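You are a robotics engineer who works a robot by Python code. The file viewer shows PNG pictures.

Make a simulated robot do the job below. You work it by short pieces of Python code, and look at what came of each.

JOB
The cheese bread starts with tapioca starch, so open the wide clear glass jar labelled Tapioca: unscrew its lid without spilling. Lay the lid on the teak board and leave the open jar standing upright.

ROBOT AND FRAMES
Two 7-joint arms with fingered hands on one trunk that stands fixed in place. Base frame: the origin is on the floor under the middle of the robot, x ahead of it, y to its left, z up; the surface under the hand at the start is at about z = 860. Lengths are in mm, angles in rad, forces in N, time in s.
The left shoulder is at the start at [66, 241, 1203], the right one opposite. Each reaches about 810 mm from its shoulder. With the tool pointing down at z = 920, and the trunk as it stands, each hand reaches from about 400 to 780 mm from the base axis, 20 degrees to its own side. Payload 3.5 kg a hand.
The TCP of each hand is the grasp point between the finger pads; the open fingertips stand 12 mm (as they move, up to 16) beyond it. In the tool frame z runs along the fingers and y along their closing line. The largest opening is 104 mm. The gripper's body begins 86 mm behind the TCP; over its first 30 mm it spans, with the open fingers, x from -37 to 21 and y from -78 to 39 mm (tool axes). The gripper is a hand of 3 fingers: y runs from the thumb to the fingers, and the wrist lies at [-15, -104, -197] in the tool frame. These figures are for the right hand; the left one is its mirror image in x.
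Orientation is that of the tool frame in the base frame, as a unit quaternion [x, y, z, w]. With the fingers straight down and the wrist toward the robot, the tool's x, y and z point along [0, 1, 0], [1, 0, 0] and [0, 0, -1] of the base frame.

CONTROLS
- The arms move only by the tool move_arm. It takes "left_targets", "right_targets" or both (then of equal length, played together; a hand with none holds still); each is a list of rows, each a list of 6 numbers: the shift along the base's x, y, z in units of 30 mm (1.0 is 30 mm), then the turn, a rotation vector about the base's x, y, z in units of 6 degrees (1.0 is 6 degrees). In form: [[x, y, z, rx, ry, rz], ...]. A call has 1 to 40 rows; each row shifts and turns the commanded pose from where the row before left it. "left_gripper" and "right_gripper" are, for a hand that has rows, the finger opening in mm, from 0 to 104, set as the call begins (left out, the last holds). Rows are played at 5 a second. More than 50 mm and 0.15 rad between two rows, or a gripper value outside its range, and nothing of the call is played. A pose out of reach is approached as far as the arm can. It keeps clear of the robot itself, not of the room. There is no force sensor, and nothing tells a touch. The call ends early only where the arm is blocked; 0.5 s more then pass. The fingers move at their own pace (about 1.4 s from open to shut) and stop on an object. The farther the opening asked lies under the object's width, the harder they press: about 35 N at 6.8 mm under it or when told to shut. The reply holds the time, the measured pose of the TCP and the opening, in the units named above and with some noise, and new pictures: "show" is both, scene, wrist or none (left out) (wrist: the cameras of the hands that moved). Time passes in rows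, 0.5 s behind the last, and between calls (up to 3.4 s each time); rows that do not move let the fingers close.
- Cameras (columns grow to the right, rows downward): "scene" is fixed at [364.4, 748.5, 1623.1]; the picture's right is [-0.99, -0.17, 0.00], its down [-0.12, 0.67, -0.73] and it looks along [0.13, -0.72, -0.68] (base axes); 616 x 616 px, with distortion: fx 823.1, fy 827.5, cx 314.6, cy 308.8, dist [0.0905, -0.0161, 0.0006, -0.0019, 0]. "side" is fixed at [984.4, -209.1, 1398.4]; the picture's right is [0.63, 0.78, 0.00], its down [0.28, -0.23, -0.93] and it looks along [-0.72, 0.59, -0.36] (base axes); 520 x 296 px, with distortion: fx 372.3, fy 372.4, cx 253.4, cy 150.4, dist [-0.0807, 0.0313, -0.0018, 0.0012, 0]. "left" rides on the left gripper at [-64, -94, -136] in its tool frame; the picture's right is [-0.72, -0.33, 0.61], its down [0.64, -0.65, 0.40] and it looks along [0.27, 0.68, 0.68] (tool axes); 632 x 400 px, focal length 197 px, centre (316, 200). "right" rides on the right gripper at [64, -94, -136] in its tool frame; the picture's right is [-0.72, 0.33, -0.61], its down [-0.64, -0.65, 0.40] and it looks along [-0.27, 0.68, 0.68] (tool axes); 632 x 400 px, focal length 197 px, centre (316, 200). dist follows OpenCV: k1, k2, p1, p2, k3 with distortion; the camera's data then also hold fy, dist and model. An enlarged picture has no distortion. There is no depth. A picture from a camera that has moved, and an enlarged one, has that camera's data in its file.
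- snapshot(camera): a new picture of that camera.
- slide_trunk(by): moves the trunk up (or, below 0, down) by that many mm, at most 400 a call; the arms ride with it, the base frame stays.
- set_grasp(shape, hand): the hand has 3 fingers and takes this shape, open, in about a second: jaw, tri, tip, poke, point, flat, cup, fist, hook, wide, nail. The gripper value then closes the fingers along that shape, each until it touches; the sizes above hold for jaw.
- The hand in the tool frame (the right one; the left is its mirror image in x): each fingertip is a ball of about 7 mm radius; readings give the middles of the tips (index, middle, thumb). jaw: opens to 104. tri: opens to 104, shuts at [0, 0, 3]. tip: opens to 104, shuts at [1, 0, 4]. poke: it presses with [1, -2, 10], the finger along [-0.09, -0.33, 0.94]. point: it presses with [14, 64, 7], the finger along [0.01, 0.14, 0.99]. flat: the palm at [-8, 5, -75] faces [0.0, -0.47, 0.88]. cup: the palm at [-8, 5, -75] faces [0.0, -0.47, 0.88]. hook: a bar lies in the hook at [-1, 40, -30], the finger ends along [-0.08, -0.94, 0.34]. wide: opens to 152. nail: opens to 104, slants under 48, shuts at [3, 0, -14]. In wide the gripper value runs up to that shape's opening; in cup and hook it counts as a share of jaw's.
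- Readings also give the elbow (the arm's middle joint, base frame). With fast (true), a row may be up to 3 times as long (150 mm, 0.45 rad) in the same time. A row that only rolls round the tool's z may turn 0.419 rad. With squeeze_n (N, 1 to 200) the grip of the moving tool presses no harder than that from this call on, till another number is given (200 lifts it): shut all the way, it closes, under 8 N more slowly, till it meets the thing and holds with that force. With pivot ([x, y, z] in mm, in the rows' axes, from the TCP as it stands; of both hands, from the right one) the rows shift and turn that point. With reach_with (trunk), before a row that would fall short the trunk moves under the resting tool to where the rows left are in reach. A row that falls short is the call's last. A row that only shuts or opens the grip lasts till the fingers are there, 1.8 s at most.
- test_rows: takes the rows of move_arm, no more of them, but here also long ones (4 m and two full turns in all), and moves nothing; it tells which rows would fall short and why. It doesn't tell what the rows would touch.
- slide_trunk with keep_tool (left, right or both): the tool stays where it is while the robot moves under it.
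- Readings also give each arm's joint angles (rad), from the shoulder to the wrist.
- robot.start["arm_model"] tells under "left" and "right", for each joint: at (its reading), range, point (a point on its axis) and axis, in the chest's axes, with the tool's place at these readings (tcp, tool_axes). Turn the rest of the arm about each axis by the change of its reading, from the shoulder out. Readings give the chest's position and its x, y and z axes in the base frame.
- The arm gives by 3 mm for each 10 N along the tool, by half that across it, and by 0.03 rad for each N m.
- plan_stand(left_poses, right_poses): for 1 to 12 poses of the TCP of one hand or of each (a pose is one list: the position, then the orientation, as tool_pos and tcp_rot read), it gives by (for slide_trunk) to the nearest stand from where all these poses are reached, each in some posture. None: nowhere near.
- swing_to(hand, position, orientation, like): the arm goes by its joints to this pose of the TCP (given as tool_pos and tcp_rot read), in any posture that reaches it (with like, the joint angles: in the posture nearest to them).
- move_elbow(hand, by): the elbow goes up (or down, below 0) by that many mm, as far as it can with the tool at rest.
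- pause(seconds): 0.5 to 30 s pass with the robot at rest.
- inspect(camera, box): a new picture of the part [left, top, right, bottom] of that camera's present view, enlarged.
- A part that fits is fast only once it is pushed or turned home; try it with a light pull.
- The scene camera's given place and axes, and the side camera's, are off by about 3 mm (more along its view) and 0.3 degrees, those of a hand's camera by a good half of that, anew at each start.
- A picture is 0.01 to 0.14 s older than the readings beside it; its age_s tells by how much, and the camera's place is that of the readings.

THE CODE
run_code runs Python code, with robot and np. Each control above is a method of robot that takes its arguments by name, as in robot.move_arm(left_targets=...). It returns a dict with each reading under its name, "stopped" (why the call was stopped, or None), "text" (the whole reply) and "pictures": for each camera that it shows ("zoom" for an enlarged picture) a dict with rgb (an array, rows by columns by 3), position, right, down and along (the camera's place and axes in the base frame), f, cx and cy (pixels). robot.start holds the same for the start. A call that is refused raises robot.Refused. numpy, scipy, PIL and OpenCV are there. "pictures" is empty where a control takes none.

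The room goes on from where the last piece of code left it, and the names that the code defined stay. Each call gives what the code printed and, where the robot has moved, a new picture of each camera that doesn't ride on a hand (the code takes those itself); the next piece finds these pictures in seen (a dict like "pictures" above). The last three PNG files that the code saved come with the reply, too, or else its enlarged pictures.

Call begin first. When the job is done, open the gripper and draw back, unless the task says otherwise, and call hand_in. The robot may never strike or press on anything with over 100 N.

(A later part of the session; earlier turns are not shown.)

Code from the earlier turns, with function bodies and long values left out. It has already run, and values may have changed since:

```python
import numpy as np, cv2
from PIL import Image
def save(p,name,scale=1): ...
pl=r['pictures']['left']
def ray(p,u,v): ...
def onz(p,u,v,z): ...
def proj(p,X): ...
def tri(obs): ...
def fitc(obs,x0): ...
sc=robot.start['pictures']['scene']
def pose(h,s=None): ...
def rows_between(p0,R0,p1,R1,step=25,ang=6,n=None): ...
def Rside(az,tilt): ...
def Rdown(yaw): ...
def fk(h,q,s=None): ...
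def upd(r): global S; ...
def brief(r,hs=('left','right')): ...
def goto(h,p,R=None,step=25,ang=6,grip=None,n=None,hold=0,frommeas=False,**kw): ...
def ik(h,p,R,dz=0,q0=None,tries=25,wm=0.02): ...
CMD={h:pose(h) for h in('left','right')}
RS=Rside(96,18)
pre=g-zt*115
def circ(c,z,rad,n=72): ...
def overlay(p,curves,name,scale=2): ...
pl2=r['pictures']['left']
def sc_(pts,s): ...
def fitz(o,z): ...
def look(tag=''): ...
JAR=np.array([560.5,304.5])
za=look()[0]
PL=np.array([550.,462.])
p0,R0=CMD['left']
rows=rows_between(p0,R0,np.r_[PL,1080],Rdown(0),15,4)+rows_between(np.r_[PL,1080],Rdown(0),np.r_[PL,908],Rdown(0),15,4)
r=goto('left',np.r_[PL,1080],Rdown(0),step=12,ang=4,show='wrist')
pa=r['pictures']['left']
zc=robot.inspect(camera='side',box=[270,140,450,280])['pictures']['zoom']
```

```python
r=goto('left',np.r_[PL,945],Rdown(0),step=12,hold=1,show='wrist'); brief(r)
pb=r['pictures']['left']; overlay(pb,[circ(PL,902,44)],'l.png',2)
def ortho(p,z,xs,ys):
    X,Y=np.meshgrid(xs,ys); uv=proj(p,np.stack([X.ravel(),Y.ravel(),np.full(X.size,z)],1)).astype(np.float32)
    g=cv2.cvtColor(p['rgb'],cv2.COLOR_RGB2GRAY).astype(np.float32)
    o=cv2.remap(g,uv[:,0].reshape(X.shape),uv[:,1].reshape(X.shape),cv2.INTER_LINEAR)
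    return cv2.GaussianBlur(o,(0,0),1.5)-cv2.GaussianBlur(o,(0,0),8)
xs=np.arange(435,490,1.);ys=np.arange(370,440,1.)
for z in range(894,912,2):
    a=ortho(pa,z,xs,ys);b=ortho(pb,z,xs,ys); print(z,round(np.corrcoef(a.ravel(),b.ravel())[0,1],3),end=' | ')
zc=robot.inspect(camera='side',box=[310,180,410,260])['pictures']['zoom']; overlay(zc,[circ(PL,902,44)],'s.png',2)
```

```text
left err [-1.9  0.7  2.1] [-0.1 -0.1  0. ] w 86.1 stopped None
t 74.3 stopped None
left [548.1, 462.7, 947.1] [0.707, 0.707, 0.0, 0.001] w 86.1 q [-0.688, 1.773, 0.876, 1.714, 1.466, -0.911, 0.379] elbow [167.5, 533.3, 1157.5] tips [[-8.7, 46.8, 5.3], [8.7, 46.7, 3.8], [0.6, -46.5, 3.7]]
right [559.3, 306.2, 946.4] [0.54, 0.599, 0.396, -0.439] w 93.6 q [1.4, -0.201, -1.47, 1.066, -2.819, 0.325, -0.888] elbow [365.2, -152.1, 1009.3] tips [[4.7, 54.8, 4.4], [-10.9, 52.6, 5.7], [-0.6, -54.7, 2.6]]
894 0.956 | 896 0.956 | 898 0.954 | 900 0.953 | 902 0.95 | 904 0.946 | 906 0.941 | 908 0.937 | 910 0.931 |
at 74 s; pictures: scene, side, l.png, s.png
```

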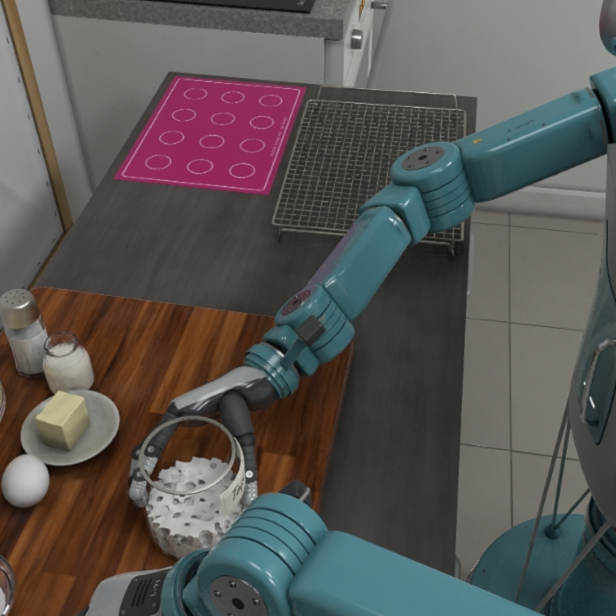

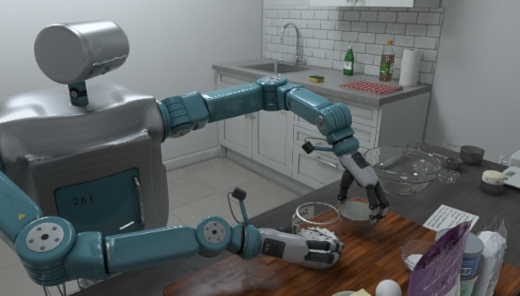

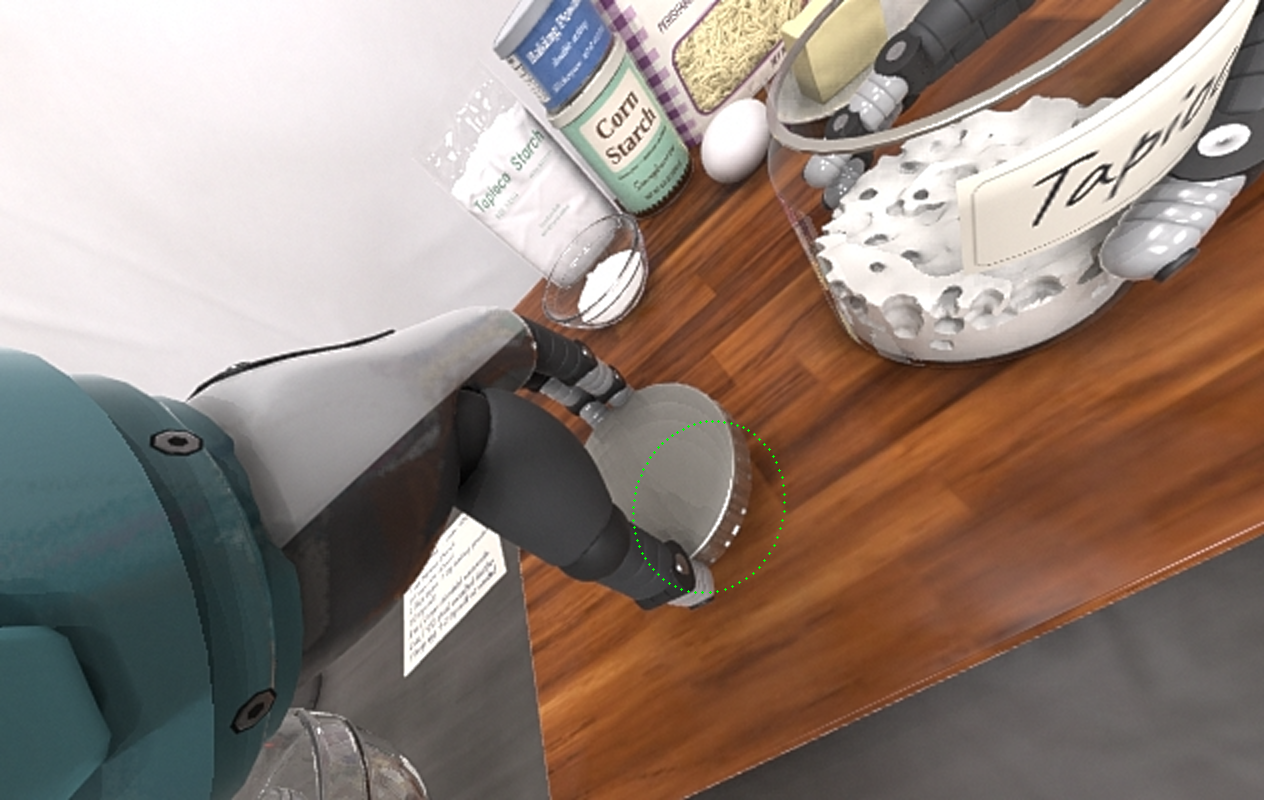

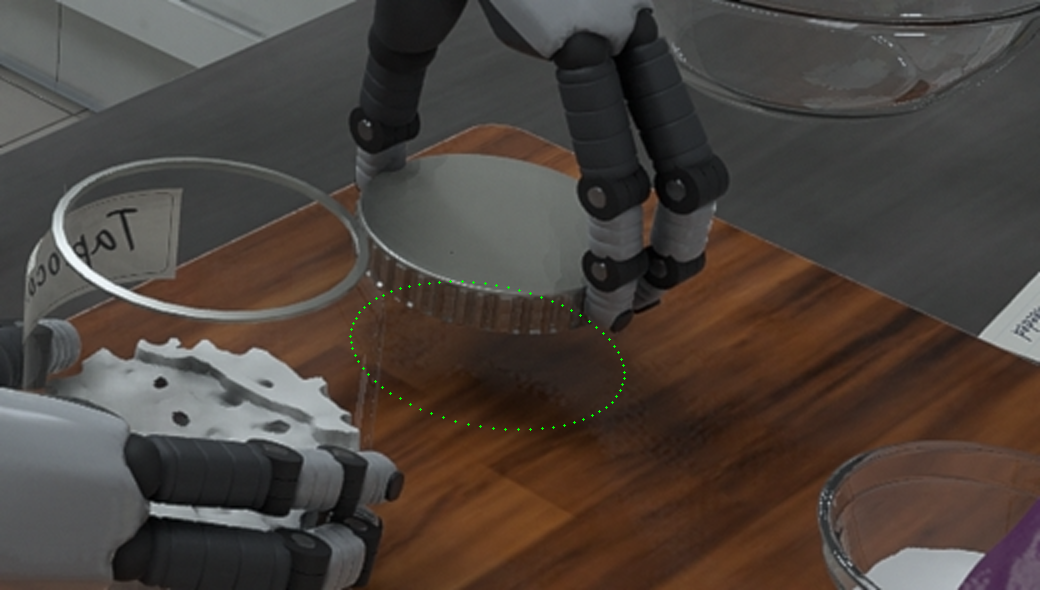

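```python
def zest(p1,p2,x0,x1,y0,y1):
    xs=np.arange(x0,x1,1.);ys=np.arange(y0,y1,1.); zs=np.arange(888,914,1.)
    c=[np.corrcoef(ortho(p1,z,xs,ys).ravel(),ortho(p2,z,xs,ys).ravel())[0,1] for z in zs]
    return zs[np.argmax(c)],round(max(c),2)
for box in [(600,680,360,410),(470,560,370,410),(500,600,365,400)]:
    print(box,zest(pa,pb,*box),zest(pl2,pb,*box),zest(pl,pb,*box))
r=goto('left',np.r_[PL,920],Rdown(0),step=5,hold=2)
zc=robot.inspect(camera='side',box=[310,180,410,260])['pictures']['zoom']; save(zc,'s.png',2)
```

```text
(600, 680, 360, 410) (np.float64(903.0), np.float64(0.99)) (np.float64(904.0), np.float64(0.96)) (np.float64(899.0), np.float64(0.93))
(470, 560, 370, 410) (np.float64(899.0), np.float64(0.99)) (np.float64(903.0), np.float64(0.97)) (np.float64(906.0), np.float64(0.97))
(500, 600, 365, 400) (np.float64(900.0), np.float64(0.99)) (np.float64(903.0), np.float64(0.96)) (np.float64(908.0), np.float64(0.96))
left err [-0.9  1.9  3.3] [-0.1 -0.1  0. ] w 86.1 stopped None
at 76 s; pictures: scene, side, s.png
```

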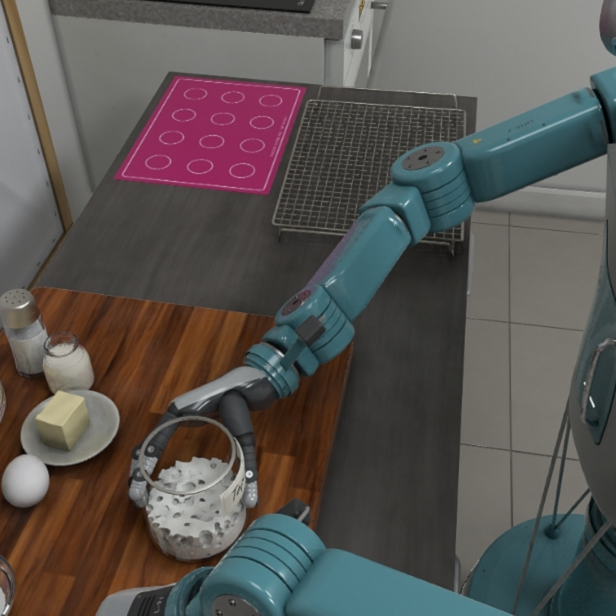

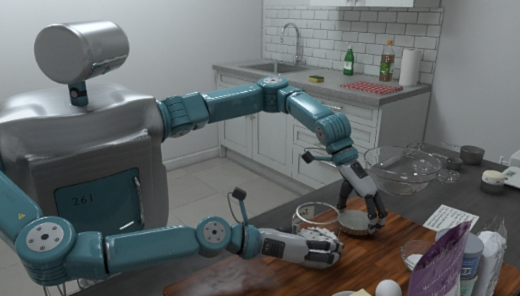

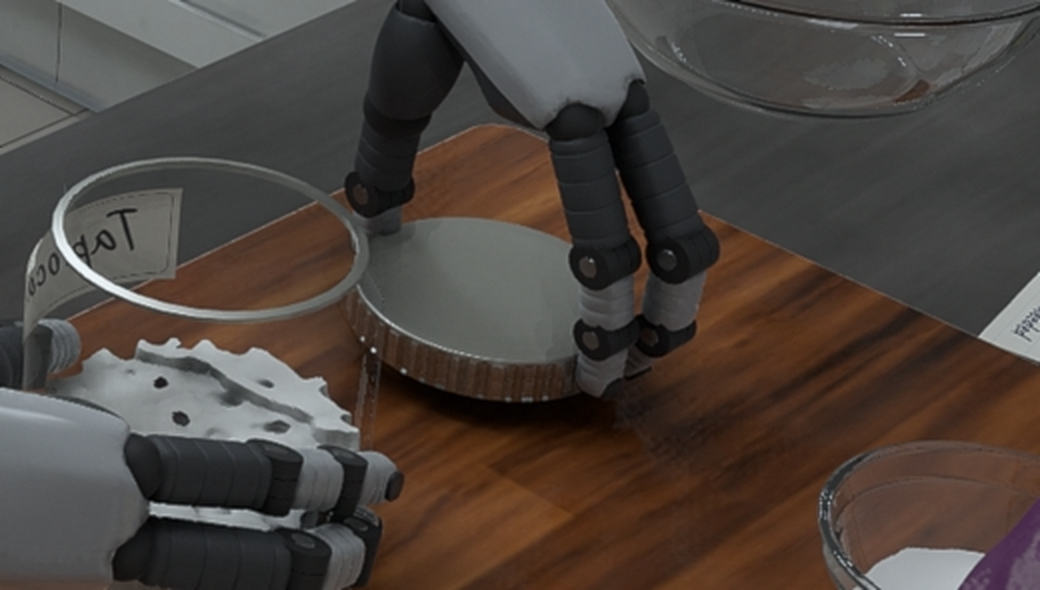

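```python
for zc_ in (916,914,912,910,908):
    r=goto('left',np.r_[PL,zc_],Rdown(0),step=2,hold=1); print(zc_,r['left_tool_pos'],r['left_fingertips'])
    if r['left_tool_pos'][2]-zc_>4.6: break
zc=robot.inspect(camera='side',box=[310,180,410,260])['pictures']['zoom']; save(zc,'s.png',2)
zb=robot.inspect(camera='left',box=[270,170,430,330])['pictures']['zoom']; save(zb,'l.png',1.5)
```

```text
left err [0.  1.  2.6] [ 0.1 -0.1  0. ] w 86.1 stopped None
916 [550.0, 463.0, 918.6] [[-9.1, 47.5, 5.2], [8.7, 46.7, 3.8], [0.6, -46.5, 3.7]]
left err [-0.2  0.1  2.8] [ 0.1 -0.2  0. ] w 86.0 stopped None
914 [549.8, 462.1, 916.8] [[-9.1, 47.5, 5.2], [8.7, 46.7, 3.8], [-0.1, -46.7, 3.5]]
left err [-1.1  0.7  2.5] [ 0.1 -0.1  0. ] w 86.0 stopped None
912 [548.9, 462.7, 914.5] [[-9.1, 47.5, 5.2], [8.7, 46.7, 3.8], [-0.1, -46.7, 3.5]]
left err [-1.4 -0.3  3.5] [ 0.1 -0.2  0. ] w 86.0 stopped None
910 [548.6, 461.7, 913.5] [[-9.1, 47.5, 5.2], [8.7, 46.7, 3.8], [-0.1, -46.7, 3.5]]
left err [-1.6 -0.4  5.1] [ 0.1 -0.4  0. ] w 86.0 stopped None
908 [548.4, 461.6, 913.1] [[-9.1, 47.5, 5.2], [8.7, 46.7, 3.8], [-0.1, -46.7, 3.5]]
at 79 s; pictures: scene, side, s.png, l.png
```

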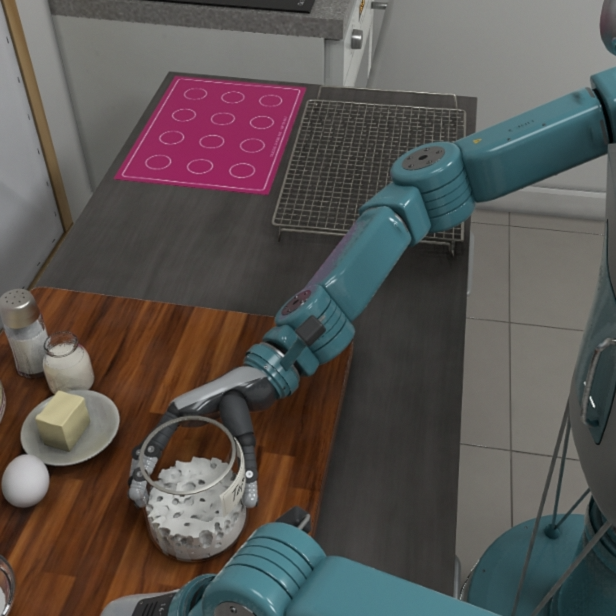

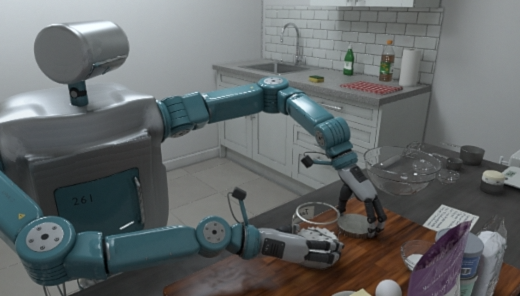

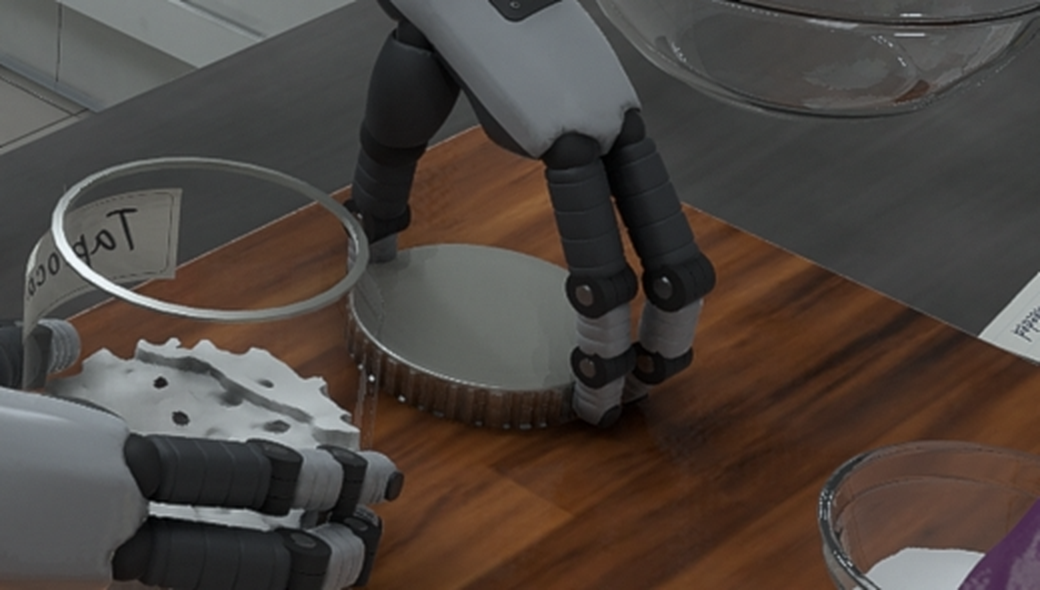

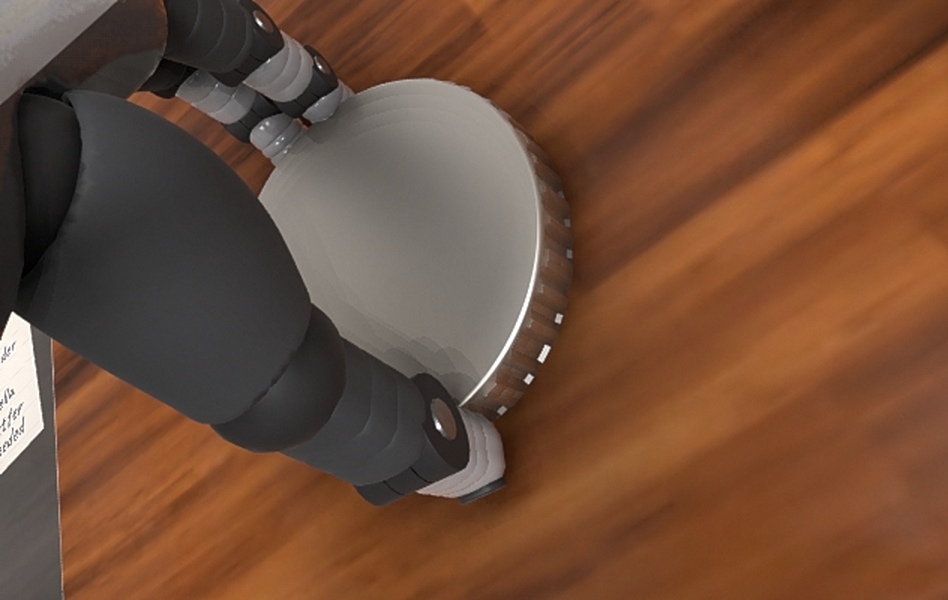

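```python
r=goto('left',np.r_[PL,910],Rdown(0),n=1)
r=upd(robot.move_arm(left_targets=[[0]*6]*4,left_gripper=104)); print(r['left_grip_width'])
r=goto('left',np.r_[PL,945],Rdown(0),step=6)
r=goto('left',np.r_[PL+[-30,20],1110],Rdown(0),step=20,show='wrist'); brief(r)
save(r['pictures']['left'],'l.png',2)
```

```text
left err [-1.7 -0.5  3.3] [-0.1 -0.4  0.1] w 86.0 stopped None
100.9
left err [-0.7  0.1  1.4] [ 0.1 -0.2  0. ] w 100.9 stopped None
left err [-0.7  0.8  2.2] [ 0.1 -0.2  0. ] w 100.9 stopped None
t 85.4 stopped None
left [519.3, 482.8, 1112.2] [0.707, 0.707, 0.002, 0.001] w 100.9 q [-0.384, 1.831, 1.031, 1.552, 1.66, -1.353, 0.208] elbow [162.6, 526.0, 1193.4] tips [[-8.5, 57.5, 2.4], [8.8, 59.0, 4.4], [-0.9, -59.6, 2.0]]
right [559.3, 306.3, 946.4] [0.539, 0.599, 0.396, -0.44] w 93.5 q [1.4, -0.201, -1.47, 1.068, -2.819, 0.325, -0.888] elbow [365.2, -152.1, 1009.3] tips [[4.7, 54.8, 4.4], [-10.9, 52.6, 5.7], [-0.6, -54.7, 2.6]]
at 85 s; pictures: scene, side, l.png
```

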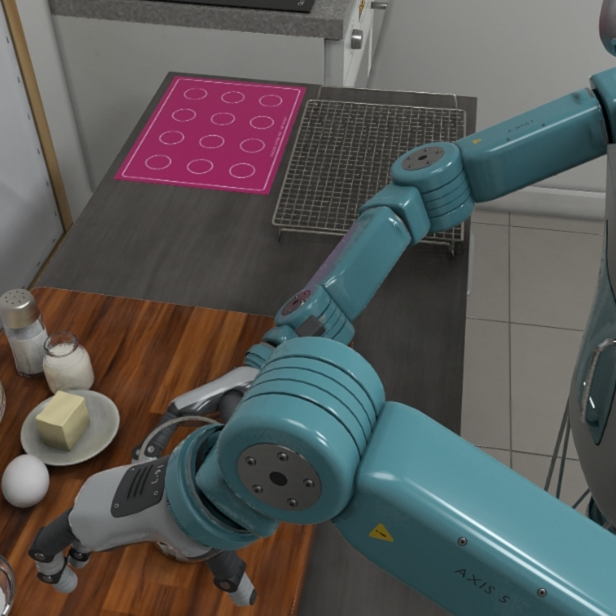

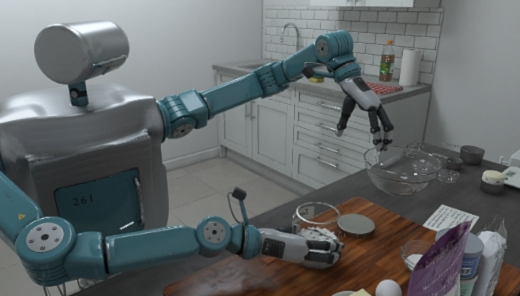

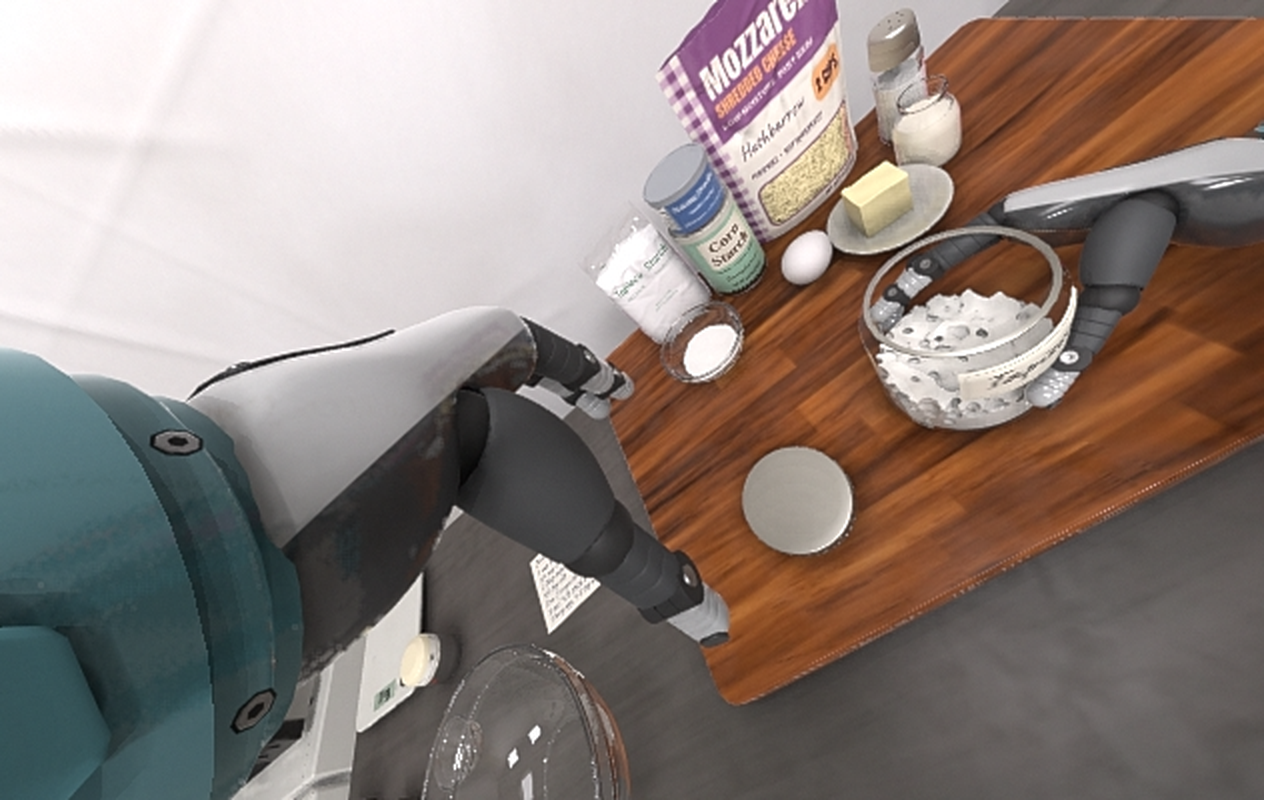

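```python
r=upd(robot.move_arm(right_targets=[[0]*6]*3,right_gripper=110)); print(r['right_grip_width'])
r=upd(robot.move_arm(right_targets=[[0]*6]*4,right_gripper=150)); print(r['right_grip_width'])
p0,R0=pose('right')
print(robot.test_rows(right_targets=rows_between(p0,R0,pre,RS,8)+rows_between(pre,RS,pre+[-20,-40,90],RS,15))['text'])
assert r['right_grip_width']>140
r=goto('right',pre,RS,step=8,frommeas=True); brief(r,['right'])
save(robot.snapshot(camera='left')['pictures']['left'],'l.png',2)
```

```text
111.1
149.4
every row is in reach
right fingertips at the last pose, as now bent (base frame): [[634.0, 149.0, 1090.0], [634.0, 146.0, 1073.0], [470.0, 131.0, 1085.0]]
right err [ 0.2 -1.7  1. ] [ 0.1 -0.  -0. ] w 149.4 stopped None
t 92.5 stopped None
right [570.6, 191.5, 989.5] [0.541, 0.601, 0.394, -0.437] w 149.4 q [1.511, 0.195, -1.48, 1.51, -2.649, 0.394, -0.915] elbow [385.2, -271.4, 1037.0] tips [[6.1, 81.7, -14.1], [-10.5, 81.9, -11.6], [0.0, -83.3, -14.3]]
at 92 s; pictures: scene, side, l.png
```

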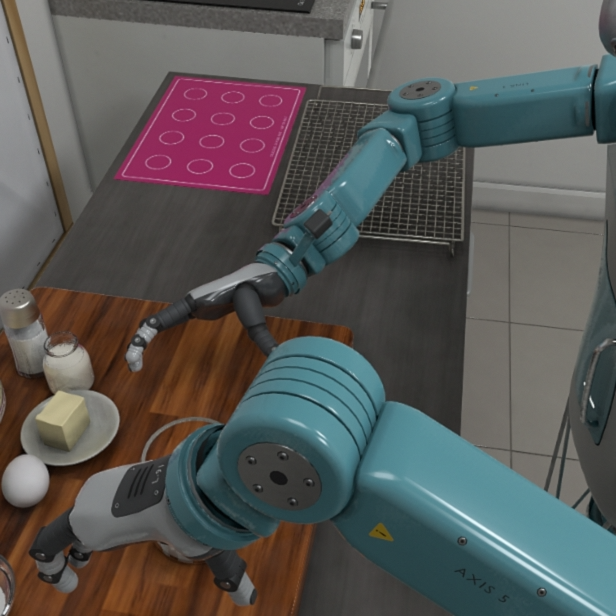

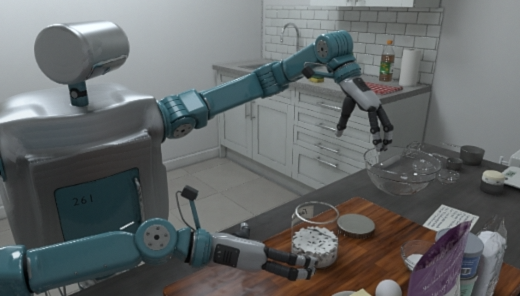

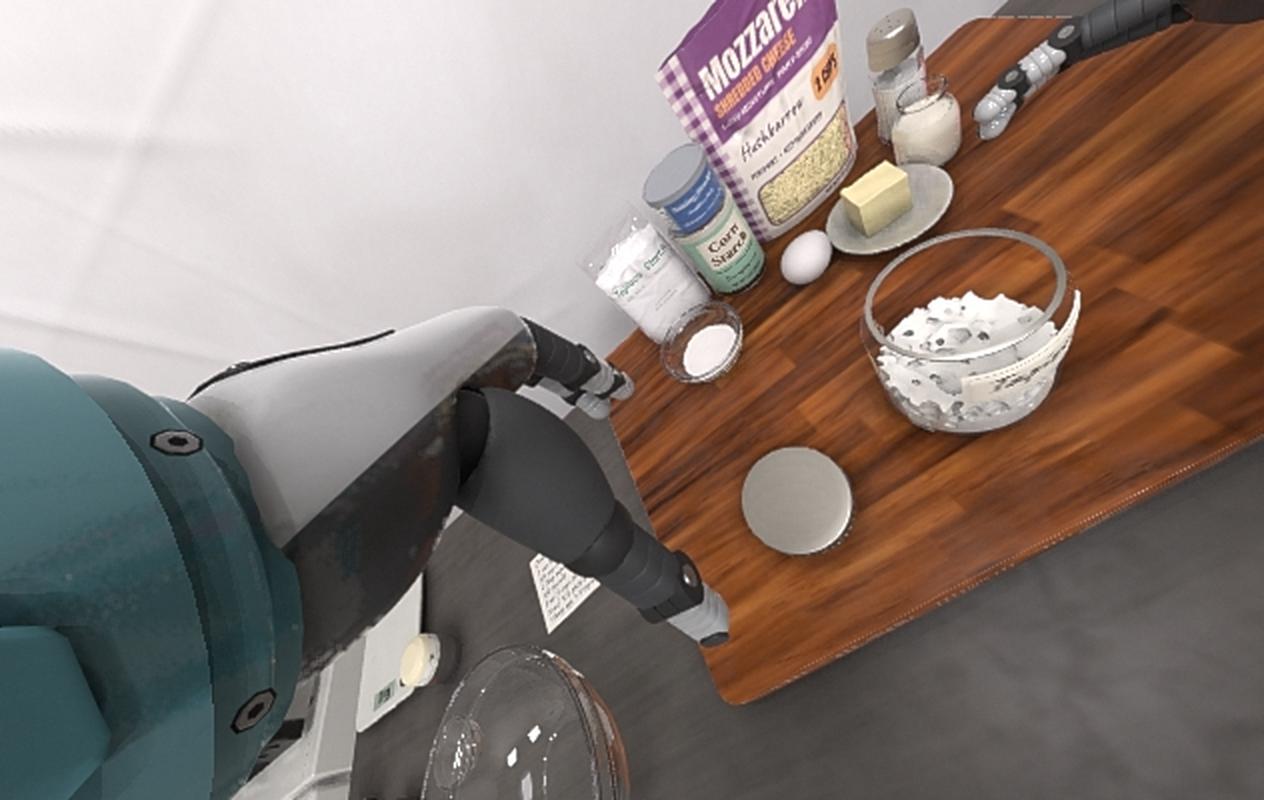

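```python
r=goto('right',pre+[-20,-50,130],RS,step=20)
p0,R0=CMD['left']; tgt=np.array([380.,470.,1170.])
print(robot.test_rows(left_targets=rows_between(p0,R0,tgt,R0,20))['text'].split('\n')[0])
r=goto('left',tgt,step=20)
r=upd(robot.pause(seconds=2)); brief(r)
save(robot.inspect(camera='side',box=[270,180,400,280])['pictures']['zoom'],'s.png',2)
save(robot.snapshot(camera='left')['pictures']['left'],'l.png',2)
now=robot.snapshot(camera='scene')['pictures']['scene']
Image.fromarray(np.hstack([sc['rgb'],now['rgb']])).save('cmp.png')
```

```text
right err [ 1.3 -0.2  0.5] [ 0.1 -0.  -0. ] w 149.4 stopped None
every row is in reach
left err [-0.6  0.9  2.6] [ 0.2 -0.3  0.2] w 100.9 stopped None
t 98.5 stopped None
left [379.9, 470.9, 1172.4] [0.707, 0.707, 0.002, 0.001] w 100.9 q [-0.028, 1.6, 1.176, 1.845, 1.67, -1.847, 0.314] elbow [114.4, 539.3, 1148.8] tips [[-8.5, 57.5, 2.4], [8.8, 59.0, 4.4], [-0.9, -59.6, 2.0]]
right [551.8, 143.3, 1120.3] [0.541, 0.601, 0.394, -0.437] w 149.4 q [1.847, 0.379, -1.494, 1.74, -2.302, 0.492, -0.922] elbow [385.2, -326.0, 1137.6] tips [[6.1, 81.7, -14.1], [-10.5, 81.9, -11.6], [0.0, -83.3, -14.3]]
at 99 s; pictures: scene, side, s.png, l.png, cmp.png
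```

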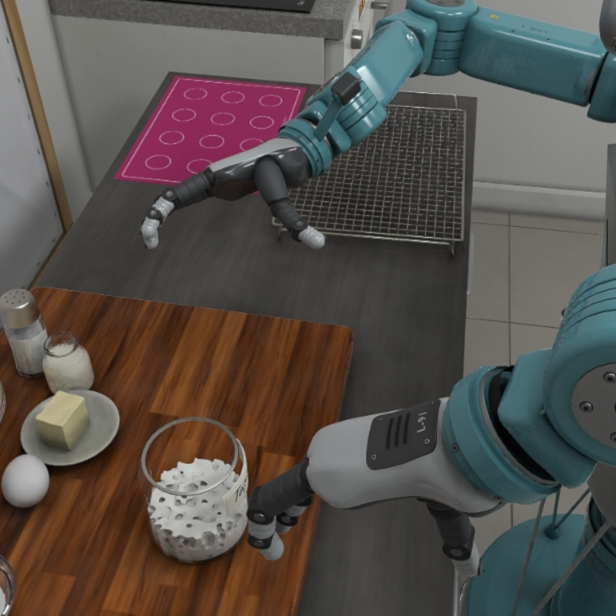

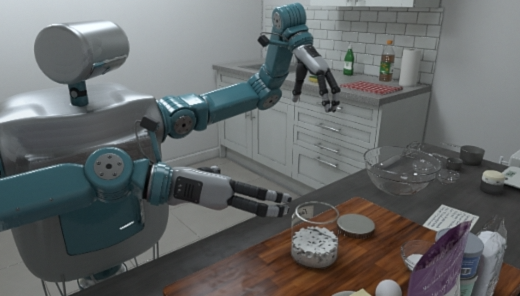

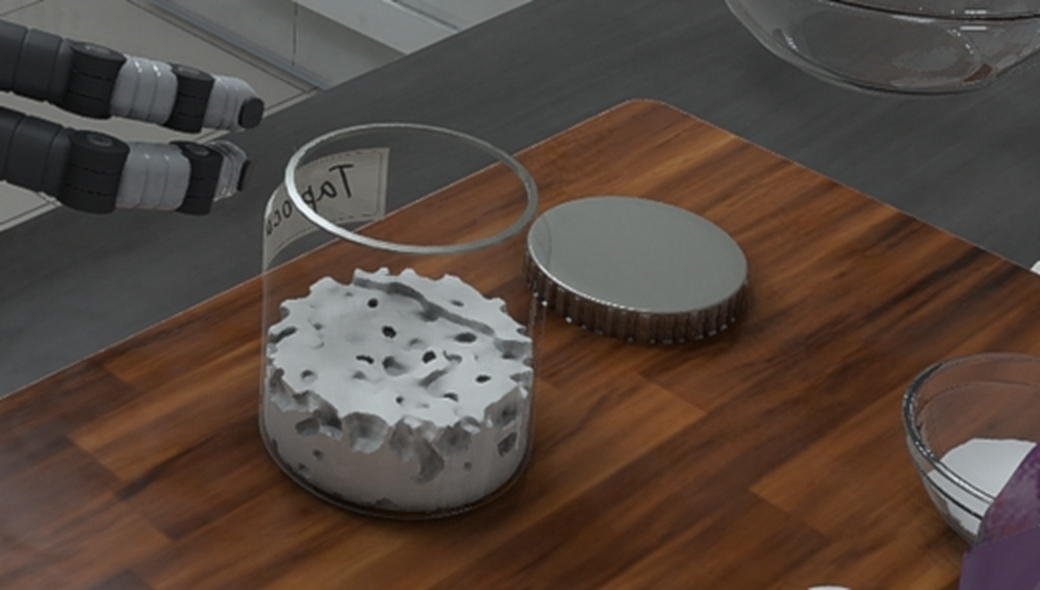

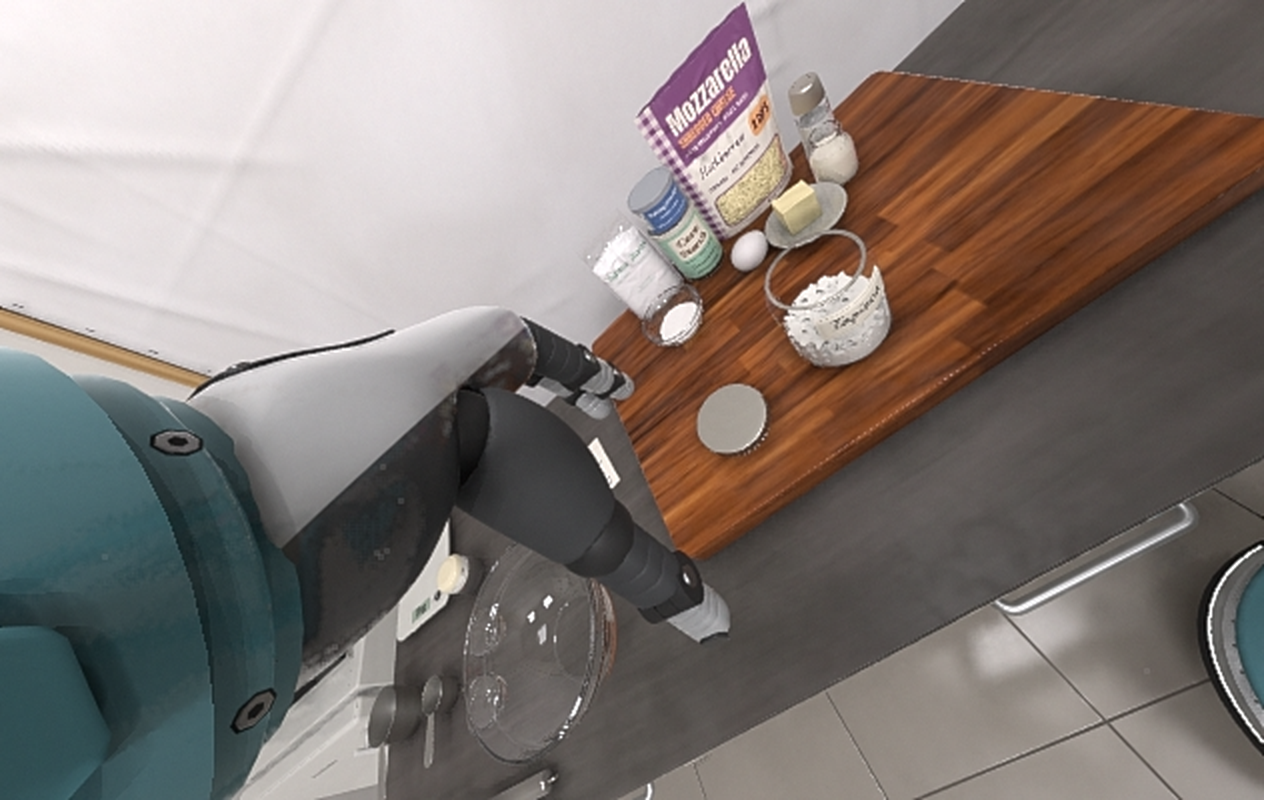

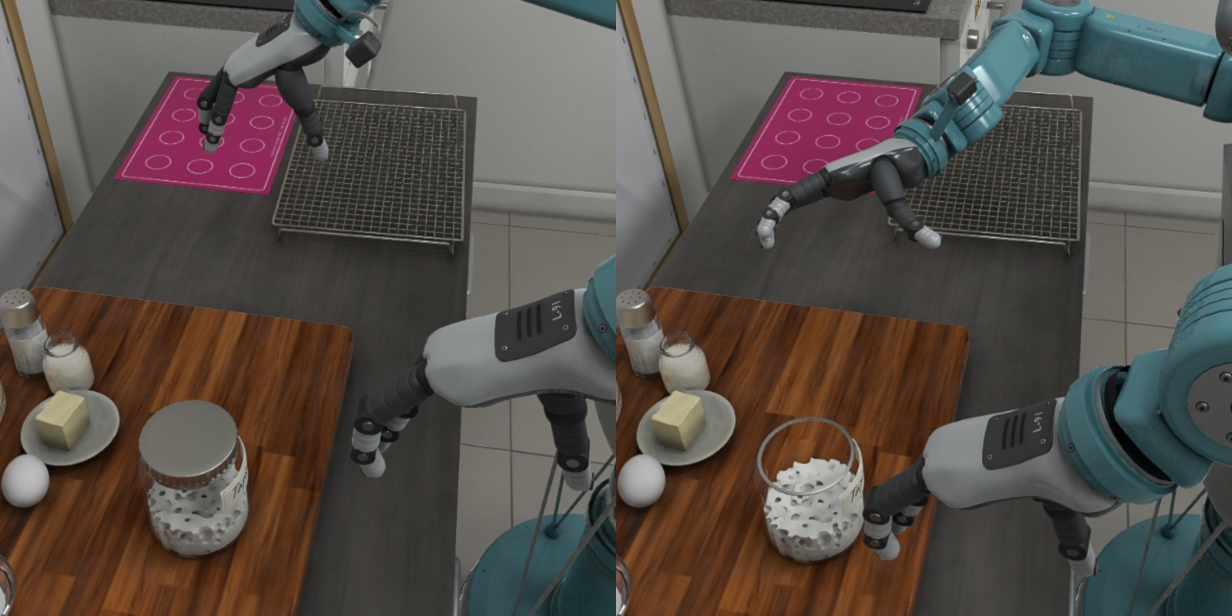

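Request:
hand_in()

```text
Handed in.
```

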